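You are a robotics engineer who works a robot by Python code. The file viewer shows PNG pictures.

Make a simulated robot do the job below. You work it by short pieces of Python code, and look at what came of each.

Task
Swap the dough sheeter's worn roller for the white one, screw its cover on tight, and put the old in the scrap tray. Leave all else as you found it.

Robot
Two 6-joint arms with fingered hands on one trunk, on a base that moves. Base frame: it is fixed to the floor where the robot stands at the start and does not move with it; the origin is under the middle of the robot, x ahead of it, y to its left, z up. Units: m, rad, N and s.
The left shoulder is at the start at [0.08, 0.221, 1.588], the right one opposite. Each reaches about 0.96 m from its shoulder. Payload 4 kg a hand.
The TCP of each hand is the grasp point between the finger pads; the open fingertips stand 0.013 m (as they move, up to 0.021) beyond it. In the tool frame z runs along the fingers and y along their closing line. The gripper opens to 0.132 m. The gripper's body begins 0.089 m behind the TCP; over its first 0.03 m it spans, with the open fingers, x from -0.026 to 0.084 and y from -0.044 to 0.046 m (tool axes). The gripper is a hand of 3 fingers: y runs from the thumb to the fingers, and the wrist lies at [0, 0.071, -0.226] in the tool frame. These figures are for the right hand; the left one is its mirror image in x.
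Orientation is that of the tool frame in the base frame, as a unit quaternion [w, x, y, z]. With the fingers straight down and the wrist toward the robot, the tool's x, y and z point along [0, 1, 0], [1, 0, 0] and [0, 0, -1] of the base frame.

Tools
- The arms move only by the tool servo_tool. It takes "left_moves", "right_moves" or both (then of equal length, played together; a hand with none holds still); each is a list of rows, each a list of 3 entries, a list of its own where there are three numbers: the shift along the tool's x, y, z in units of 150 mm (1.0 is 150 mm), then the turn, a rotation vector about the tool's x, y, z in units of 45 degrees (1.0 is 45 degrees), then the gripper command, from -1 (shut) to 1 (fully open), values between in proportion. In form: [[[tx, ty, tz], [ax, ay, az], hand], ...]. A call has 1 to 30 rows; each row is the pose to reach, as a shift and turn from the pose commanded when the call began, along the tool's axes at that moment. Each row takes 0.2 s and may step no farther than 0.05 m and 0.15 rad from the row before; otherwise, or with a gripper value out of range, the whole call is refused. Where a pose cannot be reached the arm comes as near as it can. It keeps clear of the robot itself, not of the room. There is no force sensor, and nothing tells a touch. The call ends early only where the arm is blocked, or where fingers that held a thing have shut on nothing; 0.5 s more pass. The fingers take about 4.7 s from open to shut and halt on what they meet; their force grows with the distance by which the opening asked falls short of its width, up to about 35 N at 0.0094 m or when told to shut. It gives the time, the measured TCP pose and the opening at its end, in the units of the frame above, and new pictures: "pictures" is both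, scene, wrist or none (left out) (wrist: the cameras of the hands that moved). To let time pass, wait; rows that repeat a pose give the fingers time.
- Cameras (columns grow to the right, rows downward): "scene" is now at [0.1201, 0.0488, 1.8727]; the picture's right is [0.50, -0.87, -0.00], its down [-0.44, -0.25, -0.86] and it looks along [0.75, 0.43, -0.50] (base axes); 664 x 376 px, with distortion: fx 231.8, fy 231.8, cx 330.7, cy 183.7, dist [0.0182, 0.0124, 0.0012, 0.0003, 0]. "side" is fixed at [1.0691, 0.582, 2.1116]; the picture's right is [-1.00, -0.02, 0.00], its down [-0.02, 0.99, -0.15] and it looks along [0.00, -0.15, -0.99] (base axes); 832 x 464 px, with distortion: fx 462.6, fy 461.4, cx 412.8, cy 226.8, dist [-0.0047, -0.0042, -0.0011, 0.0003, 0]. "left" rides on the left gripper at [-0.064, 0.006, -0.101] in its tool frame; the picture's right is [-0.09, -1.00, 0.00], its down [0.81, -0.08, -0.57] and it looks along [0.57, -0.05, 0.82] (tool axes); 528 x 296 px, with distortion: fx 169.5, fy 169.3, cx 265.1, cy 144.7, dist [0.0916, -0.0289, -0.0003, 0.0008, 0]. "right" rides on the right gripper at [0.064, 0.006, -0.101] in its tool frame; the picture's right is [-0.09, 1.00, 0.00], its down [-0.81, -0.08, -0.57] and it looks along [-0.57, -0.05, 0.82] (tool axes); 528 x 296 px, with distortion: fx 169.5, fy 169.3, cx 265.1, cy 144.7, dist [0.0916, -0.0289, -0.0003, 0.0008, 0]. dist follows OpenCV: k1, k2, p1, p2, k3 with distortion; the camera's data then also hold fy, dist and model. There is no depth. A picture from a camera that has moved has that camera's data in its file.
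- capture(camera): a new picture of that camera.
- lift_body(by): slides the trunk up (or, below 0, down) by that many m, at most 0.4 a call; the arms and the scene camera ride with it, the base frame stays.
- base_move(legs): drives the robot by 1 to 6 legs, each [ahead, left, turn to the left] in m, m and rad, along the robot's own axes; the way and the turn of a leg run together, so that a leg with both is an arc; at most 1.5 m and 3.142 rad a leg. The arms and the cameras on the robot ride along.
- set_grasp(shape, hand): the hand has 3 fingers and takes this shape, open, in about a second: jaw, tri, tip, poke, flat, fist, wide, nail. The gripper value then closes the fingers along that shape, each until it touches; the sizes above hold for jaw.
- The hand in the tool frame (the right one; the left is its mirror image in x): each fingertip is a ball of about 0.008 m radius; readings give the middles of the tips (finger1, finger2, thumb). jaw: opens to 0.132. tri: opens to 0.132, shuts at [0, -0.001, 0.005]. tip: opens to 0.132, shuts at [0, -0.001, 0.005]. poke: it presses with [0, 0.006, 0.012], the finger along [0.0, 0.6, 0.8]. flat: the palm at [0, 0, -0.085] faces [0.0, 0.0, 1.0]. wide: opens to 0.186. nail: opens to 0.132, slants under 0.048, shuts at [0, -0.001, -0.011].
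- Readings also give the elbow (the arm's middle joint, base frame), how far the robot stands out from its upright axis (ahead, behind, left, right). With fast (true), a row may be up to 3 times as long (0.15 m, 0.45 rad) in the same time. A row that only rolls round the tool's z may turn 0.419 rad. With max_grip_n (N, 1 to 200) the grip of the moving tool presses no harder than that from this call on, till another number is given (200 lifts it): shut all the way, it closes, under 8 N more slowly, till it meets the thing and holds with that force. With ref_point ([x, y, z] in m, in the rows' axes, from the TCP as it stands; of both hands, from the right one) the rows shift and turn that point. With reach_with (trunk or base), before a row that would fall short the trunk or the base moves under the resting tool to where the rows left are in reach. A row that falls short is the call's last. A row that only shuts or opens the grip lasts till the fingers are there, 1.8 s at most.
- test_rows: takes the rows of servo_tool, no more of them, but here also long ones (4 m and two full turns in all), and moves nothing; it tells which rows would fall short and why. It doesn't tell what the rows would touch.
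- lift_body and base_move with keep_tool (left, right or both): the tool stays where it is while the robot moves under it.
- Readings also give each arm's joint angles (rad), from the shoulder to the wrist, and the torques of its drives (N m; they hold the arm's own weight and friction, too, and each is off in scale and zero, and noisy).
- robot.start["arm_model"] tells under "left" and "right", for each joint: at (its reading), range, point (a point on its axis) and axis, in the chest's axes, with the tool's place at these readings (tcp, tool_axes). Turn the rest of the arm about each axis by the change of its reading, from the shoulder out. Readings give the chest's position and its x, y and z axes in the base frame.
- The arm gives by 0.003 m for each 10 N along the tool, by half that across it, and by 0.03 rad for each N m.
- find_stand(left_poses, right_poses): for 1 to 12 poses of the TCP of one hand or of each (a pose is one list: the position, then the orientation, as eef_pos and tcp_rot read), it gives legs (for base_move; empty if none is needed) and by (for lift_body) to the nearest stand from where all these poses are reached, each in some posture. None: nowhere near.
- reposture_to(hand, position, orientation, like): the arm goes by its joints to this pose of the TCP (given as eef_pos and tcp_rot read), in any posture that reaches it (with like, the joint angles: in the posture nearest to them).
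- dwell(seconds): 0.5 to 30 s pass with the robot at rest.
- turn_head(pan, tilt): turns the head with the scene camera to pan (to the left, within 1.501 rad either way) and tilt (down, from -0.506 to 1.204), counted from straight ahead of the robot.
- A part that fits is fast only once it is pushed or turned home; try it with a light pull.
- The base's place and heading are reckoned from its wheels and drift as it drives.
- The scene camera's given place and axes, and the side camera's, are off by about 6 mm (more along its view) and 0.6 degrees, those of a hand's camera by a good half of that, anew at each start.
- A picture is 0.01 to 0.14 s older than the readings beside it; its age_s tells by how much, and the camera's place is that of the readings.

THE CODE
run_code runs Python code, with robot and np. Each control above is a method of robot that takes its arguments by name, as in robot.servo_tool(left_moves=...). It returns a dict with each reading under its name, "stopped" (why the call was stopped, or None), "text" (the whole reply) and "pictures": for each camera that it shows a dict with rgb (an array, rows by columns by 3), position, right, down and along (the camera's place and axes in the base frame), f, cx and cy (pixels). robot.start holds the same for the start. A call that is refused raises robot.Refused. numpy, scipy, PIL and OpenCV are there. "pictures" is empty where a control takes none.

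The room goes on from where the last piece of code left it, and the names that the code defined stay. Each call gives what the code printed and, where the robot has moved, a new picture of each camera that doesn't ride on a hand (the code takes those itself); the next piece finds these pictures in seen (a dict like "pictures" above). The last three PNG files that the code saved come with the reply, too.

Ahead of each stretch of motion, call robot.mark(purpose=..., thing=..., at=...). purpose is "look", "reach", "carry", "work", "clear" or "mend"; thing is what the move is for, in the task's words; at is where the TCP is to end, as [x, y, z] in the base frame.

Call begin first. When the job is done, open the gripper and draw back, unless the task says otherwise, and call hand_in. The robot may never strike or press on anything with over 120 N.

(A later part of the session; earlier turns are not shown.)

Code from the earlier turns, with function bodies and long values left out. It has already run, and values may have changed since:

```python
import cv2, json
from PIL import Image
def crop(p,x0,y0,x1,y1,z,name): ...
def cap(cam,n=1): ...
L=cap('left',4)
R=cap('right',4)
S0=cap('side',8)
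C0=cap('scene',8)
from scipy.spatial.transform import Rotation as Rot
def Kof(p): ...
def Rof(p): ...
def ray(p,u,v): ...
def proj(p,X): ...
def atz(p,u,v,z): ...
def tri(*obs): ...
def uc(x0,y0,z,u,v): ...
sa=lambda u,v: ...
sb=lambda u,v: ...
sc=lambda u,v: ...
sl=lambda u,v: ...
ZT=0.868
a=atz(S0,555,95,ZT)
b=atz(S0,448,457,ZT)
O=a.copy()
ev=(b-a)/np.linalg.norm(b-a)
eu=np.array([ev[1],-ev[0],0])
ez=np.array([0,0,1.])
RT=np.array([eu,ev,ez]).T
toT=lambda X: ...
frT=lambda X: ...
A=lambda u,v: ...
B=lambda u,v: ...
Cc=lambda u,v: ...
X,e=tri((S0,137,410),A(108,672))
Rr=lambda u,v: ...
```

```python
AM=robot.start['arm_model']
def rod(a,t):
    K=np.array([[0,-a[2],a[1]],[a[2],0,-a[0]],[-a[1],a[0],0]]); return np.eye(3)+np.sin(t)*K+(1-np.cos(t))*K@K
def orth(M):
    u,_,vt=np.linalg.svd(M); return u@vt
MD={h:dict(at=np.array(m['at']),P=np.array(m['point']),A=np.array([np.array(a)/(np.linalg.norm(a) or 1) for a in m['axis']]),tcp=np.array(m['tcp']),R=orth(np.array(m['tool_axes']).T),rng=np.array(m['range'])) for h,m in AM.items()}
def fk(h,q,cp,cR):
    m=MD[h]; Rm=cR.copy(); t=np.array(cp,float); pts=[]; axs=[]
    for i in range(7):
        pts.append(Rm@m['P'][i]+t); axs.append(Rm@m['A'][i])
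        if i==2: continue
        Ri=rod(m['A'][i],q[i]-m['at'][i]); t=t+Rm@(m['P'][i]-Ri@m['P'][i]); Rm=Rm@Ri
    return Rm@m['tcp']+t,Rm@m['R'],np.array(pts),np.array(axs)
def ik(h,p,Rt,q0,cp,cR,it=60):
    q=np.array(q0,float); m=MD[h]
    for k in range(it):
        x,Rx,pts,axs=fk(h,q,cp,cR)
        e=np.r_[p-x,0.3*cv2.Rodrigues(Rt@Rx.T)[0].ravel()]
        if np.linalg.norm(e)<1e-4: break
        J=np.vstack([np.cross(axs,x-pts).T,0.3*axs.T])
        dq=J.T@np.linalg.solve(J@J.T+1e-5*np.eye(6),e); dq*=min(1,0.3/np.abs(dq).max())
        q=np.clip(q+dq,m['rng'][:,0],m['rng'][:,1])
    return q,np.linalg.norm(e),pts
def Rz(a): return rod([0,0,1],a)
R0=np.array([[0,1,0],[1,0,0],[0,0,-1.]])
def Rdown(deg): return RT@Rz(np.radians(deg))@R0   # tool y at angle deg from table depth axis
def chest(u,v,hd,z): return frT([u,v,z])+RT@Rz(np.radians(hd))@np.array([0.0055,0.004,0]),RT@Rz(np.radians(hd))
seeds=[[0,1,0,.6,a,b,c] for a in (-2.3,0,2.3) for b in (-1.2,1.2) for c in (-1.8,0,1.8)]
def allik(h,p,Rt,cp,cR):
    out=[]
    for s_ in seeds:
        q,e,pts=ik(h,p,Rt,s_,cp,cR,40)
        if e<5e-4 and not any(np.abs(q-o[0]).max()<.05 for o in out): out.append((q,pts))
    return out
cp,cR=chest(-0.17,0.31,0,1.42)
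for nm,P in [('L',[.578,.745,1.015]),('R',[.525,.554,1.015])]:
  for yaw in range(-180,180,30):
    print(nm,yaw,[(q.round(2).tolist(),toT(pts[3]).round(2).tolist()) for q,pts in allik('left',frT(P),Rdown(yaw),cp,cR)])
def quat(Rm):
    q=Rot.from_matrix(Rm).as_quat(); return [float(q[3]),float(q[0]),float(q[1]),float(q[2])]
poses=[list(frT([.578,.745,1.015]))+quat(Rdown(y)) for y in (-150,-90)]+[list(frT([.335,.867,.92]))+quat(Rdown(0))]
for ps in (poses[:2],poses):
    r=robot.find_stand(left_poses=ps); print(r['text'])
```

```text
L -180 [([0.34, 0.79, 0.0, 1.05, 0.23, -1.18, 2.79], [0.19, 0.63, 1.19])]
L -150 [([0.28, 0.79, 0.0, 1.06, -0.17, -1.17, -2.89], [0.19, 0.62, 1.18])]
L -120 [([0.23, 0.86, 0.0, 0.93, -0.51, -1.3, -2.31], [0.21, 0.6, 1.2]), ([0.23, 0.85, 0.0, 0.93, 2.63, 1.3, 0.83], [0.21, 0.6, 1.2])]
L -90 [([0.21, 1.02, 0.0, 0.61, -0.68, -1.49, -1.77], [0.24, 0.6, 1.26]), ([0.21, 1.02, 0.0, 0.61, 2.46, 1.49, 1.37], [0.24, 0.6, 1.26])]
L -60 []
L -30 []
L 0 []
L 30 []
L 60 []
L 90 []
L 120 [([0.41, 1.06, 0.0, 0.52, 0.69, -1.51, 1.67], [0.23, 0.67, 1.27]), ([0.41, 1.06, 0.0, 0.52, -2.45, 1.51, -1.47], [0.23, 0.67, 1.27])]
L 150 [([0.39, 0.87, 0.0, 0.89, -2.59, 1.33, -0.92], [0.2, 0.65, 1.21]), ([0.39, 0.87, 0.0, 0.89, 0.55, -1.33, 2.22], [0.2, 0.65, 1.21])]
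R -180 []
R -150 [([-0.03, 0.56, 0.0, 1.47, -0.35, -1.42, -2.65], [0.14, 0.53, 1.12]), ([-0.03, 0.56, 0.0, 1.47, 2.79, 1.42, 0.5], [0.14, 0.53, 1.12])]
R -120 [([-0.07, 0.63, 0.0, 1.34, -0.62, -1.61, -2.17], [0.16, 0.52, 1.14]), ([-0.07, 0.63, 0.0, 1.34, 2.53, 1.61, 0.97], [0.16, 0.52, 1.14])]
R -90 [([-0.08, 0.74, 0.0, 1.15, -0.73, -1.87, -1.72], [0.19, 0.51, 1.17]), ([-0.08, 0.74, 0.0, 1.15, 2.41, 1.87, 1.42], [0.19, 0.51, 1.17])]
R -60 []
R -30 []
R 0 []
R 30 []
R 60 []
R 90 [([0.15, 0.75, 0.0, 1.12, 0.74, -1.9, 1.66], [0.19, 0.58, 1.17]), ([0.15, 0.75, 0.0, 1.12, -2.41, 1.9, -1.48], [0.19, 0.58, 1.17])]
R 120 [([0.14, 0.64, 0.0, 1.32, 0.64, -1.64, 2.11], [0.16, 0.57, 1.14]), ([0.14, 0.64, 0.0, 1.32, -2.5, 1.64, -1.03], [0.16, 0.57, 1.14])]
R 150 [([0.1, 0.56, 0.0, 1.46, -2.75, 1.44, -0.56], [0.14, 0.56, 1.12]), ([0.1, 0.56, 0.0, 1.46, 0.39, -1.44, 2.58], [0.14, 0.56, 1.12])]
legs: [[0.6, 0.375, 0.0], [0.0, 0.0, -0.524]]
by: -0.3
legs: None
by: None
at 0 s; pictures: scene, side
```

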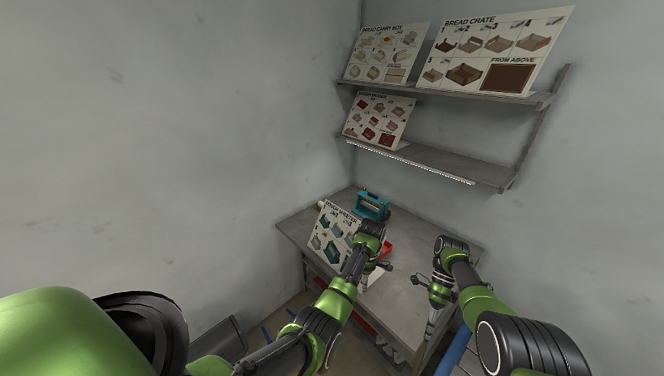

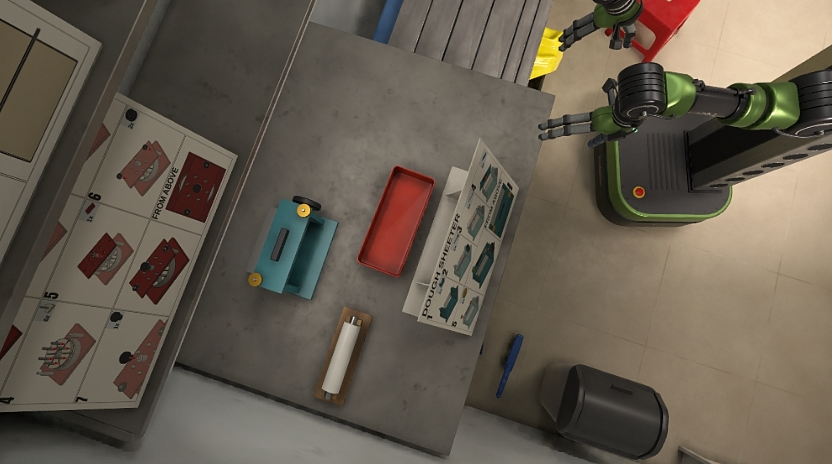

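```python
print('estop',tri(Rr(287,16),Cc(597,577)))
def rrect(a,b,r,n=12):
    P=[]
    for k,(sx,sy) in enumerate([(1,1),(-1,1),(-1,-1),(1,-1)]):
        for t in np.linspace(k*np.pi/2,(k+1)*np.pi/2,n): P.append([sx*(a-r)+r*np.cos(t),sy*(b-r)+r*np.sin(t)])
    return np.array(P+[P[0]])
def overlay(p,box,z,lines,name,pts=()):
    x0,y0,x1,y1=box
    c=cv2.resize(p['rgb'][y0:y1,x0:x1],None,fx=z,fy=z,interpolation=cv2.INTER_CUBIC)
    c=(255*(c/255.)**0.75).astype(np.uint8)
    for X,col in lines:
        X=np.array(X,float); X=np.concatenate([np.linspace(X[i],X[i+1],6) for i in range(len(X)-1)])
        uv=(proj(p,X)-[x0,y0]+.5)*z-.5
        cv2.polylines(c,[(uv*16).astype(np.int32)],False,col,1,cv2.LINE_AA,4)
    for X,col in pts:
        uv=((proj(p,X)-[x0,y0]+.5)*z-.5)[0]; cv2.drawMarker(c,tuple(int(round(a)) for a in uv),col,cv2.MARKER_CROSS,10,1)
    Image.fromarray(c).save(name); return c
def z3(P,z): return np.c_[P,np.full(len(P),z)]
ln=[(z3(rrect(.29,.26,.13),.15),(255,0,0)),(z3(rrect(.29,.26,.13),.03),(255,255,0)),(z3(rrect(.265,.235,.11),.22),(0,255,255))]
overlay(S0,(570,90,760,250),6,ln,'a.png'); overlay(R,(30,0,230,130),6,ln,'b.png')
ln=[(frT([[.16,0.02,0],[.16,0.02,.83],[.16,1.0,.83],[.16,1.0,0],[.16,.02,0]]),(255,0,0)),(frT([[.16,0.02,.25],[.16,1.0,.25]]),(255,255,0))]
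overlay(C0,(270,215,450,376),7,ln,'c.png')
for ys in [(180,120),(180,100),(180,80)]:
    r=robot.find_stand(left_poses=[list(frT([.578,.745,1.015]))+quat(Rdown(y)) for y in ys]); print(ys,r['text'])
```

```text
estop (array([0.1575, 0.1371, 0.2742]), [0.0007, 0.0007])
(180, 120) legs: [[0.6, 0.375, 0.0], [0.0, 0.0, -0.524]]
by: -0.3
(180, 100) legs: None
by: None
(180, 80) legs: None
by: None
at 0 s; pictures: scene, side, a.png, b.png, c.png
```

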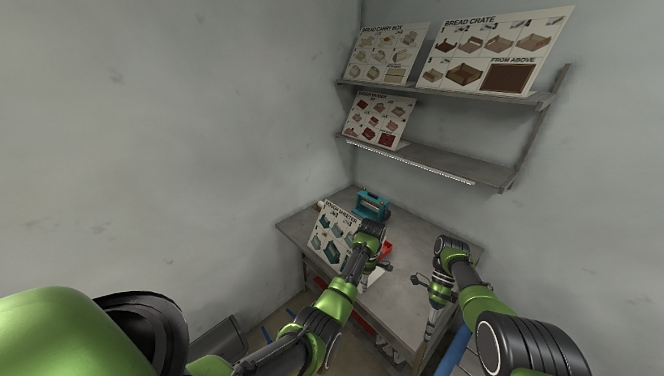

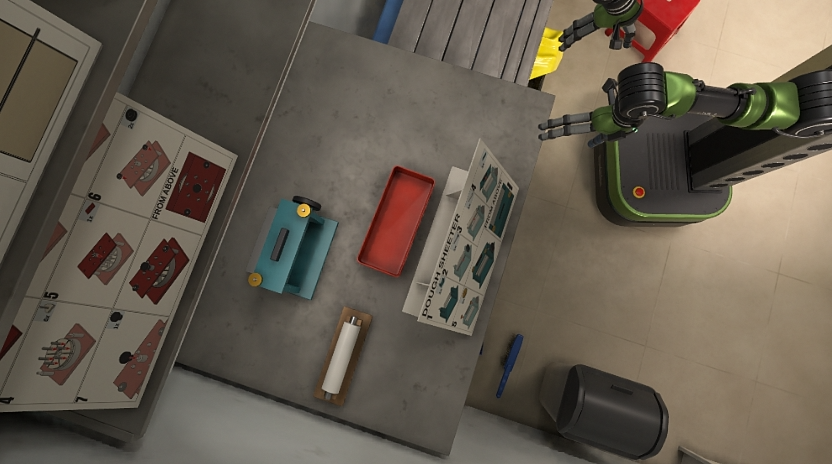

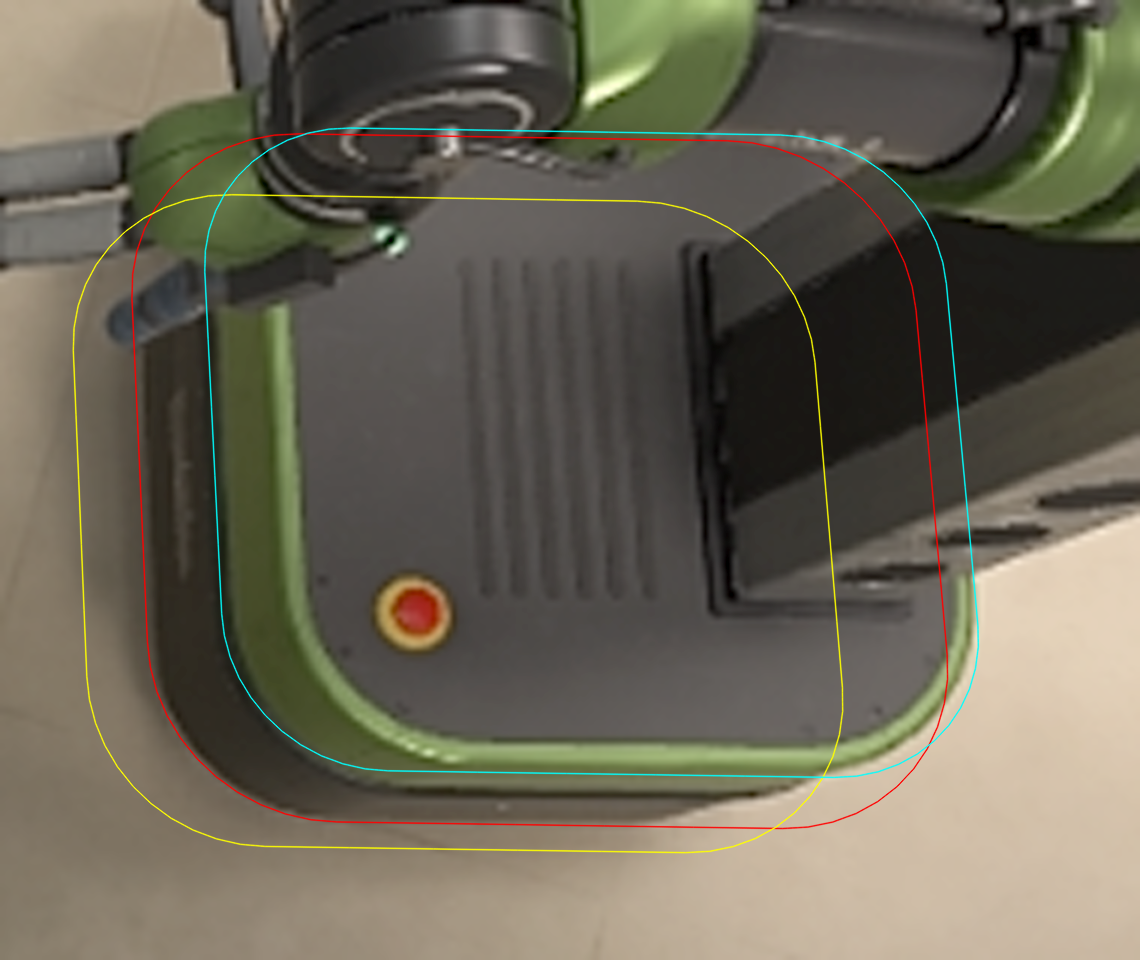

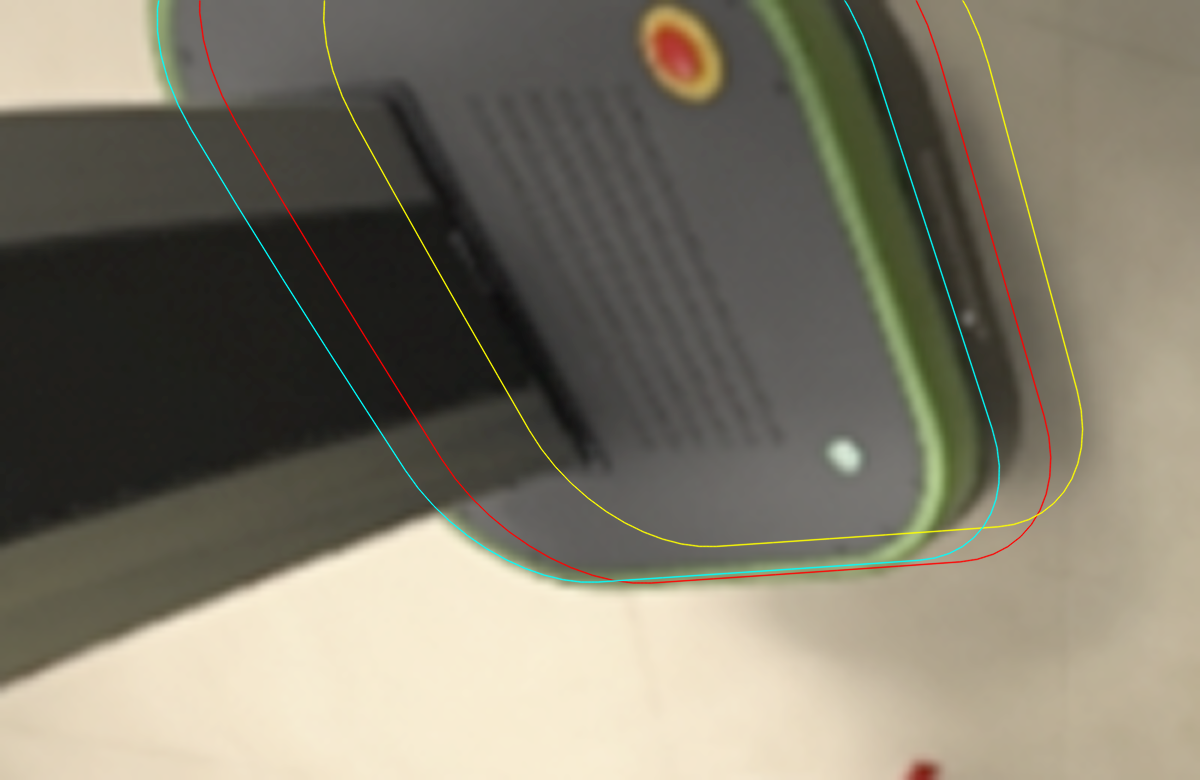

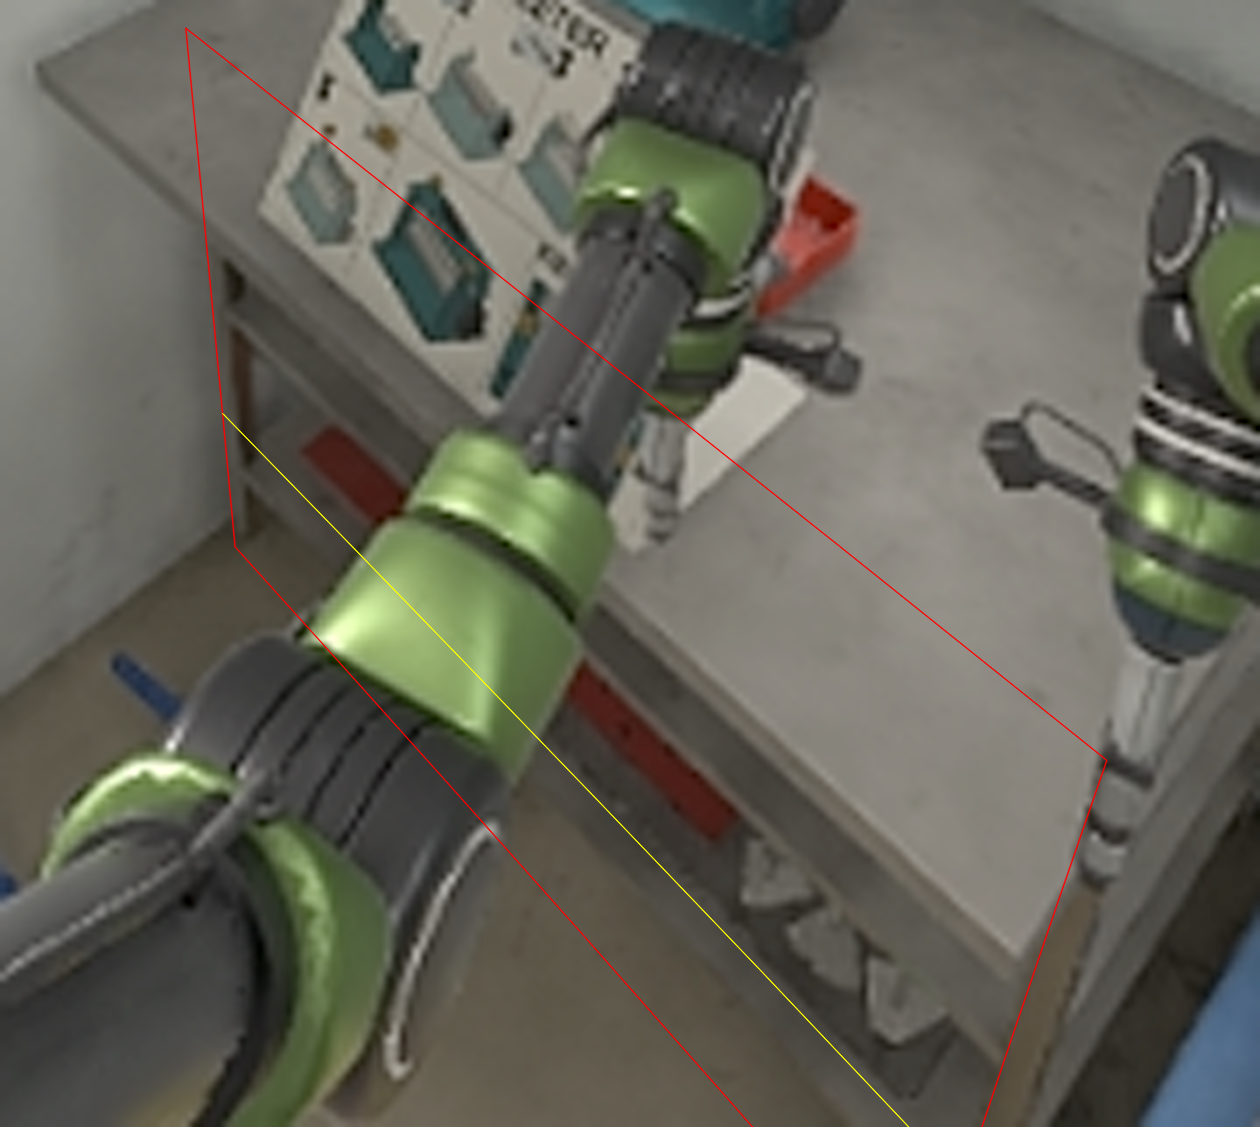

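```python
CARD=dict(b=np.array([.028,.868]),t=np.array([.18,1.13]),v=(.288,.714))
SHELF=dict(u=.525,z0=1.325,z1=1.39)
def dcard(X):
    X=np.atleast_2d(X); d=CARD['t']-CARD['b']; P=X[:,[0,2]]-CARD['b']; t=np.clip(P@d/(d@d),0,1)
    dv=np.maximum(0,np.maximum(CARD['v'][0]-X[:,1],X[:,1]-CARD['v'][1]))
    return np.hypot(np.linalg.norm(P-t[:,None]*d,axis=1),dv)
def dshelf(X):
    X=np.atleast_2d(X); return np.hypot(np.maximum(0,SHELF['u']-X[:,0]),np.maximum(0,SHELF['z0']-X[:,2]))
def spheres(h,q,cp,cR):
    x,Rx,P,Ax=fk(h,q,cp,cR); sh=P[1]; d=(P[2]-sh)/np.linalg.norm(P[2]-sh); sg=-1 if h=='left' else 1
    segs=[(sh,sh+.27*d,.05),(sh+.27*d,P[3],.05),(P[3],P[4],.047),(P[4],P[4]+.2*(P[5]-P[4]),.042),(P[4],P[5],.036),(P[5],P[5],.05),(P[5],x+Rx@[0,0,-.13],.042),(x+Rx@[sg*.064,0,-.105],)*2+(.022,),(x+Rx@[0,.04,-.09],x+Rx@[0,.04,0],.02),(x+Rx@[0,-.04,-.09],x+Rx@[0,-.04,0],.015)]
    C=np.concatenate([np.linspace(a,b,7) for a,b,r in segs]); r=np.repeat([s_[2] for s_ in segs],7)
    return C,r
def clear(h,q,cp,cR):
    C,r=spheres(h,q,cp,cR); C=toT(C); return (dcard(C)-r).min(),(dshelf(C)-r).min()
def yawrange(P,st,z):
    cp,cR=chest(*st,z); q=[.4,.9,0,.8,.4,-1.3,2.5]; ok=[]
    for yaw in range(200,-40,-10):
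        q2,e,pts=ik('left',frT(P),Rdown(yaw),q,cp,cR,30)
        if e<5e-4 and q2[3]>.2:
            q=q2; c=clear('left',q,cp,cR)
            if c[0]>.02: ok.append((yaw,*c))
    if not ok: return None
    ok=np.array(ok); return int(ok[0,0]),int(ok[-1,0]),len(ok),round(float(ok[:,1].min()),3),round(float(ok[:,2].min()),3)
def one(P,Rt,st,z,q=[.4,.9,0,.8,.4,-1.3,2.5]):
    cp,cR=chest(*st,z); q,e,pts=ik('left',frT(P),Rt,q,cp,cR)
    return round(float(e),3),q.round(2),np.round(clear('left',q,cp,cR),3)
for st in [(-.125,.315,0),(-.15,.315,-15),(-.165,.31,-25)]:
    print(st)
    for z in (1.587,1.55,1.52,1.49): print(' ',z,'L',yawrange([.578,.745,1.015],st,z),'R',yawrange([.525,.554,1.015],st,z))
    for z in (1.587,1.53):
        print('  handle',z,one([.55,.65,1.02],Rdown(178),st,z),' up',one([.55,.65,1.05],Rdown(178),st,z)[2])
        print('  roller',z,one([.55,.65,.975],Rdown(178),st,z))
        print('  white',z,one([.335,.867,.915],Rdown(180),st,z))
```

```text
(-0.125, 0.315, 0)
  1.587 L (190, 140, 6, 0.116, 0.034) R (170, -30, 15, 0.049, 0.02)
  1.55 L (190, 120, 8, 0.081, 0.034) R (170, 50, 13, 0.023, 0.034)
  1.52 L (190, 110, 9, 0.053, 0.034) R (120, 70, 6, 0.02, 0.034)
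  1.49 L (190, 100, 10, 0.024, 0.034) R (80, 80, 1, 0.028, 0.034)
  handle 1.587 (0.0, array([ 0.21,  0.43,  0.  ,  1.19,  0.19, -0.95,  2.84]), array([0.072, 0.041]))  up [0.078 0.017]
  roller 1.587 (0.0, array([ 0.21,  0.45,  0.  ,  1.03,  0.22, -0.81,  2.8 ]), array([0.066, 0.082]))
  white 1.587 (0.0, array([ 0.82,  0.22,  0.  ,  1.2 ,  0.59, -0.99,  2.1 ]), array([0.018, 0.269]))
  handle 1.53 (0.0, array([ 0.21,  0.44,  0.  ,  1.35,  0.18, -1.11,  2.87]), array([0.027, 0.041]))  up [0.033 0.017]
  roller 1.53 (0.0, array([ 0.21,  0.43,  0.  ,  1.23,  0.19, -0.99,  2.84]), array([0.019, 0.082]))
  white 1.53 (0.0, array([ 0.82,  0.19,  0.  ,  1.41,  0.54, -1.14,  2.21]), array([0.002, 0.269]))
(-0.15, 0.315, -15)
  1.587 L (190, 120, 8, 0.105, 0.034) R (170, 50, 13, 0.042, 0.034)
  1.55 L (190, 110, 9, 0.069, 0.034) R (140, 70, 8, 0.023, 0.034)
  1.52 L (190, 100, 10, 0.039, 0.034) R (100, 80, 3, 0.02, 0.034)
  1.49 L (170, 90, 9, 0.021, 0.034) R None
  handle 1.587 (0.0, array([ 0.54,  0.37,  0.  ,  1.29,  0.24, -1.  ,  2.77]), array([0.063, 0.041]))  up [0.069 0.017]
  roller 1.587 (0.0, array([ 0.54,  0.38,  0.  ,  1.15,  0.26, -0.87,  2.72]), array([0.057, 0.082]))
  white 1.587 (0.0, array([ 1.17,  0.22,  0.  ,  1.19,  0.63, -1.04,  2.01]), array([0.007, 0.269]))
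  handle 1.53 (0.0, array([ 0.54,  0.38,  0.  ,  1.45,  0.22, -1.16,  2.81]), array([0.017, 0.041]))  up [0.022 0.017]
  roller 1.53 (0.0, array([ 0.54,  0.37,  0.  ,  1.33,  0.23, -1.04,  2.78]), array([0.01 , 0.082]))
  white 1.53 (0.0, array([ 1.17,  0.19,  0.  ,  1.4 ,  0.58, -1.18,  2.12]), array([-0.012,  0.269]))
(-0.165, 0.31, -25)
  1.587 L (190, 120, 8, 0.106, 0.034) R (180, 60, 13, 0.038, 0.034)
  1.55 L (190, 110, 9, 0.068, 0.034) R (140, 80, 7, 0.02, 0.034)
  1.52 L (190, 100, 10, 0.04, 0.034) R (90, 80, 2, 0.024, 0.034)
  1.49 L (170, 90, 9, 0.023, 0.034) R None
  handle 1.587 (0.0, array([ 0.79,  0.35,  0.  ,  1.32,  0.28, -1.03,  2.69]), array([0.062, 0.041]))  up [0.067 0.017]
  roller 1.587 (0.0, array([ 0.79,  0.36,  0.  ,  1.18,  0.31, -0.9 ,  2.64]), array([0.057, 0.082]))
  white 1.587 (0.0, array([ 1.41,  0.27,  0.  ,  1.12,  0.65, -1.06,  1.93]), array([0.004, 0.269]))
  handle 1.53 (0.0, array([ 0.79,  0.36,  0.  ,  1.47,  0.26, -1.19,  2.74]), array([0.015, 0.041]))  up [0.018 0.017]
  roller 1.53 (0.0, array([ 0.79,  0.35,  0.  ,  1.36,  0.28, -1.06,  2.7 ]), array([0.008, 0.082]))
  white 1.53 (0.0, array([ 1.41,  0.24,  0.  ,  1.34,  0.6 , -1.21,  2.05]), array([-0.021,  0.269]))
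at 0 s; pictures: none, as the robot has not moved
```

```python
def q2R(q): return Rot.from_quat([q[1],q[2],q[3],q[0]]).as_matrix()
def rv(Rm): return Rot.from_matrix(Rm).as_rotvec()
ST={'r':robot.start}
CMD={h:[np.array(robot.start[h+'_eef_pos'],float),q2R(robot.start[h+'_tcp_rot']),1.0] for h in ('left','right')}
def gw(w): return float(np.clip(2*w/0.132-1,-1,1))
def rows(h,poses):
    p0,Rc,_=CMD[h]
    return [[(Rc.T@(p-p0)/.15).tolist(),(rv(Rc.T@Rm)/(np.pi/4)).tolist(),float(g)] for p,Rm,g in poses]
def curchest():
    r=ST['r']; return np.array(r['chest position'],float),orth(np.array(r['chest axes'],float).T)
def meas(h='left'):
    r=ST['r']; return np.array(r[h+'_eef_pos'],float),q2R(r[h+'_tcp_rot'])
LOG=[]
def yawof(Rm):
    y=RT.T@Rm[:,1]; return np.degrees(np.arctan2(y[1],y[0]))%360
def status(h='left'):
    r=ST['r']; p,Rm=meas(h)
    print(h,'t',r['clock'],'stop',r['stopped'],'T',toT(p),'yaw %.1f'%yawof(Rm),'err mm',((p-CMD[h][0])@RT*1000).round(1),'deg',np.degrees(RT.T@rv(Rm@CMD[h][1].T)).round(2),'w',r[h+'_grip_width'],'chest z',r['chest position'][2])
    print('   q',np.array(r[h+'_joint angles']),'tau',np.array(r[h+'_joint torques']))
def go(left=None,right=None,quiet=False,**kw):
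    a={}
    if left: a['left_moves']=rows('left',left)
    if right: a['right_moves']=rows('right',right)
    r=robot.servo_tool(**a,**kw); ST['r']=r
    for h,ps in (('left',left),('right',right)):
        if ps:
            CMD[h]=[np.array(ps[-1][0]),np.array(ps[-1][1]),ps[-1][2]]
            if not quiet: status(h)
    LOG.append(({k:v for k,v in r.items() if k!='pictures'},[np.array(c) for c in CMD['left']]))
    if r['stopped']: print(r['text']); raise RuntimeError('stopped')
    return r
def ease(n):
    if n<4: return np.arange(1,n+1)/n
    w=np.ones(n); w[0]=w[-1]=.5; return np.cumsum(w)/w.sum()
def jpath(h,q1,n,g1):
    cp,cR=curchest(); q0=np.array(ST['r'][h+'_joint angles'],float); g0=CMD[h][2]
    return [(*fk(h,q0+(q1-q0)*t,cp,cR)[:2],g0+(g1-g0)*t) for t in ease(n)]
STAND=(-.14,.312,-6)
cpS,cRS=chest(*STAND,1.587)
qL,e,pts=ik('left',frT([.42,.66,1.19]),Rdown(112),[.3,.3,0,1.5,.6,-1.7,1.8],cpS,cRS); print(qL,e,toT(pts[3]),toT(pts[5]),clear('left',qL,cpS,cRS))
for qR in ([0.12,0.1,0,1.3,-1.9,-1.85,0],[0.12,0.1,0,1.3,1.9,-1.85,0]):
    x,Rx,pts,_=fk('right',qR,cpS,cRS); print(toT(x),toT(pts[3]),toT(pts[5]),'cam',toT(x+Rx@[.064,.006,-.101]),RT.T@Rx@[-.57,-.05,.82],RT.T@Rx@[-.09,1,0])
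cp,cR=curchest()
for h in ('left','right'): print(fk(h,ST['r'][h+'_joint angles'],cp,cR)[0]-CMD[h][0], fk(h,ST['r'][h+'_joint angles'],cp,cR.T)[0]-CMD[h][0])
```

```text
[ 0.5383  0.3705  0.      1.802   0.808  -2.0071  1.9569] 0.01654734459747018 [0.1188 0.5982 1.2524] [0.3935 0.7256 1.4159] (np.float64(0.08684115038503458), np.float64(0.02632671008951043))
[ 0.3024 -0.2287  1.1942] [-0.0092  0.0703  1.2183] [ 0.3136 -0.0032  1.124 ] cam [ 0.2688 -0.1502  1.1102] [ 0.2831 -0.6233  0.7288] [ 0.963   0.2049 -0.197 ]
[0.4015 0.2046 1.1946] [-0.0092  0.0703  1.2183] [ 0.3135 -0.0033  1.124 ] cam [0.3475 0.1037 1.2299] [ 0.433   0.8373 -0.3335] [ 0.7639 -0.5392 -0.3659]
[-0.0059 -0.0007  0.0025] [-0.0023 -0.0001  0.0084]
[-0.0045 -0.0003  0.0018] [-0.0009  0.0003  0.0068]
at 0 s; pictures: none, as the robot has not moved
```

```python
def jpath(h,q1,n,g1):
    cp,cR=curchest(); q0=np.array(ST['r'][h+'_joint angles'],float); q1=np.array(q1,float)
    x0,Rx0=fk(h,q0,cp,cR)[:2]; dp=CMD[h][0]-x0; dR=CMD[h][1]@Rx0.T; out=[]
    for t in ease(n):
        x,Rx=fk(h,q0+(q1-q0)*t,cp,cR)[:2]; out.append((x+dp,dR@Rx,g1))
    return out
def steps(h,ps):
    a=[CMD[h]]+list(ps); return max(np.linalg.norm(a[i+1][0]-a[i][0]) for i in range(len(ps))),max(np.linalg.norm(rv(a[i+1][1]@a[i][1].T)) for i in range(len(ps)))
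qL,e,pts=ik('left',frT([.41,.66,1.19]),Rdown(130),[.3,.3,0,1.5,.6,-1.7,1.8],cpS,cRS); print(qL,e,toT(pts[3]),toT(pts[5]),clear('left',qL,cpS,cRS))
qR=[0.14,0.1,0,1.3,1.9,-1.92,0.2]
x,Rx,pts,_=fk('right',qR,cpS,cRS); print(toT(x),'cam',toT(x+Rx@[.064,.006,-.101]),RT.T@Rx@[-.57,-.05,.82],RT.T@Rx@[-.09,1,0])
pl=jpath('left',qL,20,gw(.066)); pr=jpath('right',qR,20,1.0)
print(steps('left',pl),steps('right',pr))
print(np.array([np.r_[toT(a[0]),toT(b[0])] for a,b in zip(pl,pr)])[::2])
t=robot.test_rows(left_moves=rows('left',pl),right_moves=rows('right',pr)); print(t)
```

```text
[ 0.5422  0.2982  0.      1.9125  0.7158 -1.9044  2.1831] 6.628863542407172e-05 [0.0962 0.5884 1.2408] [0.3646 0.7141 1.4158] (np.float64(0.08560875770114552), np.float64(0.050467504328758274))
[0.3852 0.2062 1.181 ] cam [0.3496 0.1002 1.2239] [ 0.2739  0.8778 -0.3928] [ 0.7521 -0.4517 -0.4882]
(np.float64(0.020202672727929173), np.float64(0.13507274930426497)) (np.float64(0.023524953952257694), np.float64(0.1000356073064089))
[[-0.0152  0.2376  1.1234 -0.0146 -0.0102  1.1117]
 [-0.032   0.2734  1.1307 -0.028  -0.0038  1.0849]
 [-0.0551  0.3049  1.1373 -0.0405  0.0013  1.0675]
 [-0.083   0.3305  1.1432 -0.0519  0.004   1.0593]
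 [-0.1141  0.3494  1.1485 -0.0622  0.0031  1.06  ]
 [-0.1466  0.3611  1.1533 -0.0716 -0.0023  1.0689]
 [-0.1791  0.3655  1.1584 -0.0806 -0.0132  1.0853]
 [-0.2101  0.3631  1.1643 -0.0898 -0.0302  1.1082]
 [-0.2385  0.3546  1.172  -0.1001 -0.0534  1.1363]
 [-0.2637  0.3409  1.1821 -0.1122 -0.0828  1.1685]]
{'stopped': None, 'text': 'every row is in reach\nleft fingertips at the last pose, as now bent (base frame): [[0.468, 0.46, 1.182], [0.451, 0.443, 1.182], [0.567, 0.348, 1.182]]\nright fingertips at the last pose, as now bent (base frame): [[0.599, -0.083, 1.16], [0.591, -0.076, 1.138], [0.472, -0.021, 1.21]]', 'every row is in reach': '', 'left fingertips at the last pose, as now bent (base frame)': [[0.468, 0.46, 1.182], [0.451, 0.443, 1.182], [0.567, 0.348, 1.182]], 'right fingertips at the last pose, as now bent (base frame)': [[0.599, -0.083, 1.16], [0.591, -0.076, 1.138], [0.472, -0.021, 1.21]], 'pictures': {}}
at 0 s; pictures: scene, side
```

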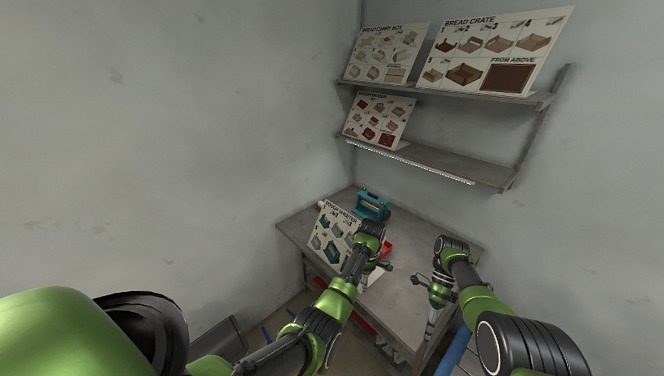

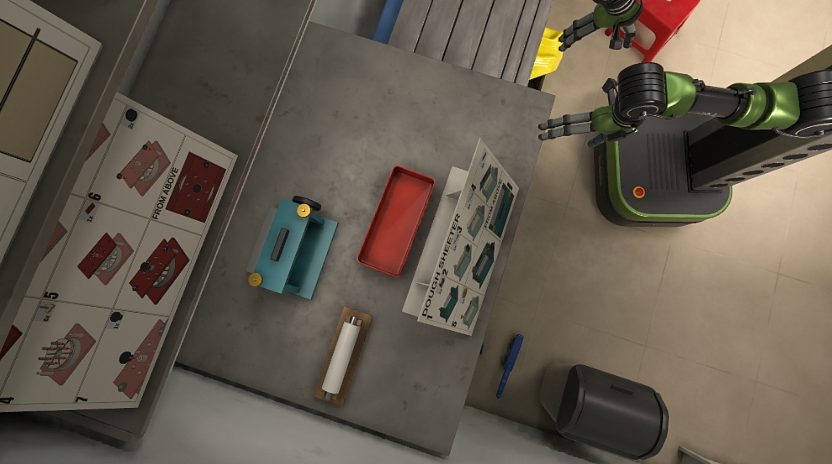

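```python
NL0=frT([.578,.745,1.015])
robot.mark(purpose='reach',thing="cover's left nut",at=NL0.tolist())
go(left=pl,right=pr)
def basepose():
    x,y,h=ST['r']['robot x, y, heading']; return np.array([x,y,0.]),h
HT=np.arctan2(eu[1],eu[0])
def drive(u,v,hd):
    b0,h0=basepose(); th=HT+np.radians(hd)-h0; d=(Rz(-h0)@(frT([u,v,0])-b0))[:2]
    if abs(th)>1e-4:
        V=np.array([[np.sin(th),-(1-np.cos(th))],[1-np.cos(th),np.sin(th)]])/th; d=np.linalg.solve(V,d)
    r=robot.base_move(legs=[[float(d[0]),float(d[1]),float(th)]]); ST['r']=r
    b1,h1=basepose(); D=Rz(h1-h0)
    for h in CMD: CMD[h][0]=b1+D@(CMD[h][0]-b0); CMD[h][1]=D@CMD[h][1]
    print('base',toT(b1),np.degrees(h1-HT),r['stopped']); status('left'); return r
r=drive(-.27,.2,-6); print(r['text'])
L1=cap('left',2); R1=cap('right',2); C1=cap('scene',3); S1=cap('side',3)
crop(L1,0,0,528,296,2,'a.png'); crop(R1,0,0,528,296,2,'b.png')
```

```text
left t 5.4 stop None T [-0.2686  0.3362  1.1851] yaw 153.2 err mm [ 0.8 -0.6 -0. ] deg [-0.13  0.16  0.15] w 0.0661 chest z 1.5867
   q [ 0.539  0.302  0.     1.902  0.712 -1.901  2.183] tau [-1.04 14.02  0.2   5.99  0.36  0.12  0.  ]
right t 5.4 stop None T [-0.1179 -0.0931  1.1802] yaw 351.5 err mm [-2.2 -2.   3.2] deg [ 0.17 -0.15  0.11] w 0.1321 chest z 1.5867
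   q [ 0.143  0.096  0.     1.312  1.904 -1.923  0.209] tau [ 0.65  9.85 -1.73  6.74  1.03  0.1  -0.17]
base [-0.2667  0.2259  0.    ] -6.525503000424387 None
left t 8.5 stop None T [0.2931 0.5634 1.184 ] yaw 129.3 err mm [ 1.3 -3.9 -1.1] deg [-0.13  0.33  0.04] w 0.0661 chest z 1.5867
   q [ 0.539  0.298  0.     1.911  0.714 -1.906  2.185] tau [-0.37 13.49  0.15  5.83  0.33  0.1  -0.05]
clock: 8.5
left_eef_pos: [1.1192, 0.4531, 1.184]
left_tcp_rot: [-0.006, -0.193, 0.981, 0.002]
left_grip_width: 0.0661
left_shape: jaw
left_fingertips: [[-0.0114, 0.0415, 0.0048], [0.0123, 0.041, 0.0049], [0.0001, -0.0422, 0.004]]
left_joint angles: [0.539, 0.298, 0.0, 1.911, 0.714, -1.906, 2.185]
left_joint torques: [-0.37, 13.49, 0.15, 5.83, 0.33, 0.1, -0.05]
left_elbow: [0.7941, 0.4803, 1.242]
right_eef_pos: [0.9537, 0.0297, 1.1815]
right_tcp_rot: [-0.385, 0.659, 0.075, 0.642]
right_grip_width: 0.1321
right_shape: jaw
right_fingertips: [[0.0121, 0.0747, 0.0048], [-0.0119, 0.0737, 0.0053], [0.0001, -0.0746, 0.0034]]
right_joint angles: [0.145, 0.091, 0.0, 1.319, 1.906, -1.925, 0.211]
right_joint torques: [-0.12, 9.07, -1.87, 6.25, 0.8, 0.19, -0.15]
right_elbow: [0.5304, 0.0202, 1.219]
trunk travel left (down, up): [-0.84, 0.0]
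robot x, y, heading: [0.4849, 0.2949, -0.412]
stands out: [0.614, 0.29, 0.513, 0.333]
chest position: [0.4943, 0.293, 1.5867]
chest axes: [[0.9155, -0.4024, -0.0048], [0.4024, 0.9155, -0.0025], [0.0054, 0.0003, 1.0]]
head pan, tilt: [0.522, 0.525]
at 8 s; pictures: scene, side, a.png, b.png
```

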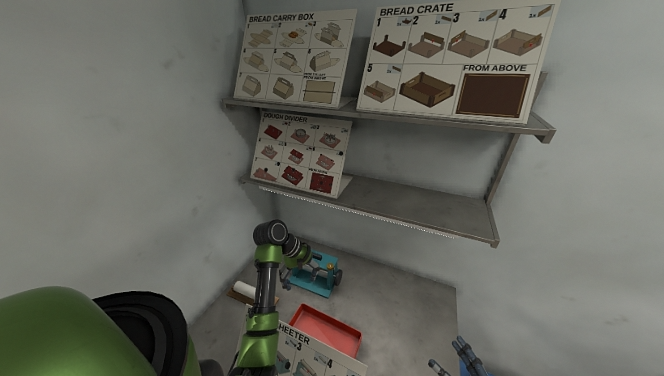

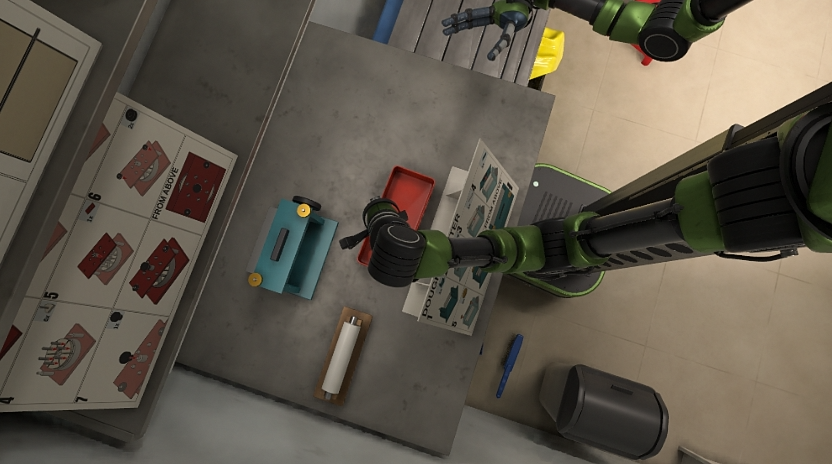

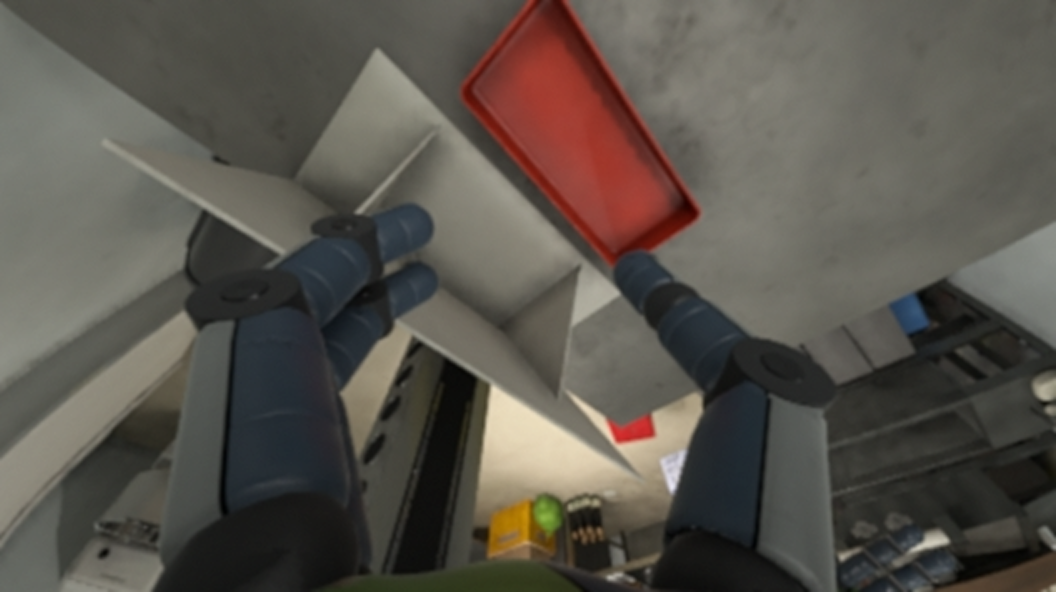

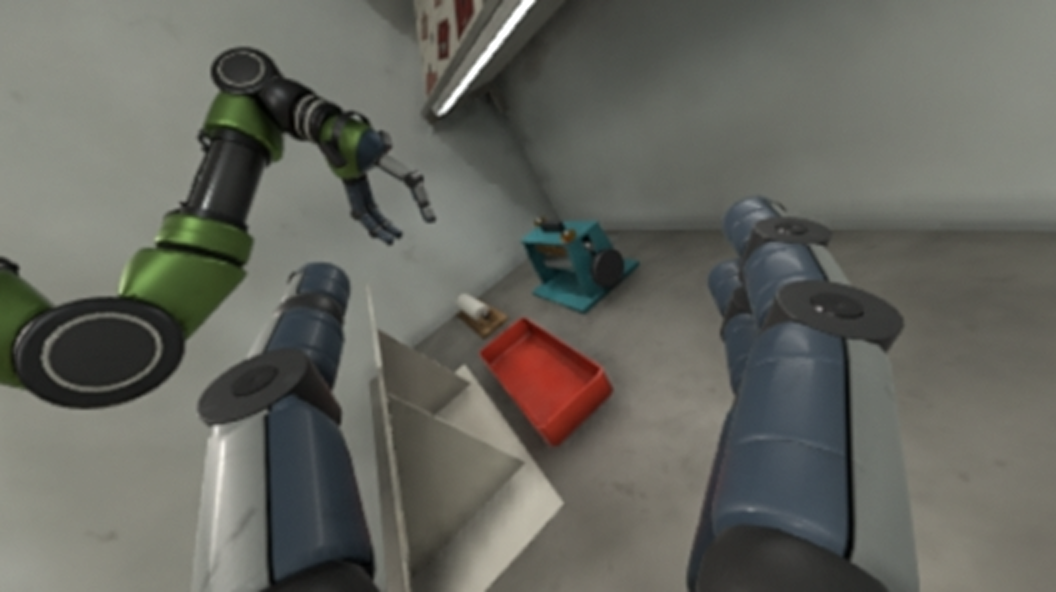

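```python
l1=lambda u,v:(L1,*uc(0,0,2,u,v)); r1=lambda u,v:(R1,*uc(0,0,2,u,v))
print('foot L', toT(atz(*sb(61,932),.871)), toT(atz(*l1(377,47),.871)), toT(atz(*r1(465,364),.871)))
print('foot R', toT(atz(*sb(315,207),.871)), toT(atz(*sl(683,152),.871)),toT(atz(*r1(564,503),.871)))
print('table FR', toT(atz(*l1(620,426),.868)))
print('table BR', toT(atz(C1,456,288,.868)))
for nm,a,b,c in [('cardTL',sb(140,978),l1(103,141),r1(368,286)),('cardTR',sb(451,66),l1(640,477),None),('trayFL',(S0,400,277),l1(461,92),r1(480,354)),('trayBR',(S0,395,165),l1(700,213),r1(611,382))]:
    X,e=tri(*[o for o in (a,b,c) if o]); print(nm,toT(X),e)
b0,h0=basepose()
P=lambda a,b,r,z:(z3(rrect(a,b,r),z)@Rz(h0).T+b0)
overlay(S1,(480,140,660,340),5,[(P(.245,.222,.1,.26),(255,0,0)),(P(.255,.235,.11,.04),(255,255,0))],'a.png',[(b0+Rz(h0)@[.1575,-.14,.27],(255,0,0))])
overlay(S0,(570,90,760,250),5,[(z3(rrect(.245,.222,.1),.26),(255,0,0)),(z3(rrect(.255,.235,.11),.04),(255,255,0))],'b.png')
overlay(R1,(180,0,340,170),7,[(frT([[.525,.3,1.325],[.525,1,1.325],[.74,1,1.325]]),(255,0,0))],'c.png',[(frT([.578,.745,1.015]),(255,0,0)),(frT([.525,.554,1.015]),(255,0,0))])
```

```text
foot L [0.2252 0.7113 0.871 ] [0.2274 0.7111 0.871 ] [0.2215 0.7012 0.871 ]
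foot R [0.2153 0.291  0.871 ] [0.2108 0.2887 0.871 ] [0.2114 0.2869 0.871 ]
table FR [0.0102 0.0297 0.868 ]
table BR [ 0.7622 -0.0069  0.868 ]
cardTL [0.1819 0.7124 1.1223] [0.0025, 0.0021, 0.0037]
cardTR [0.1707 0.2866 1.1123] [0.0053, 0.0053]
trayFL [0.2581 0.6302 0.9012] [0.0022, 0.004, 0.0023]
trayBR [0.3612 0.3447 0.8848] [0.0057, 0.0017, 0.0054]
at 8 s; pictures: a.png, b.png, c.png
```

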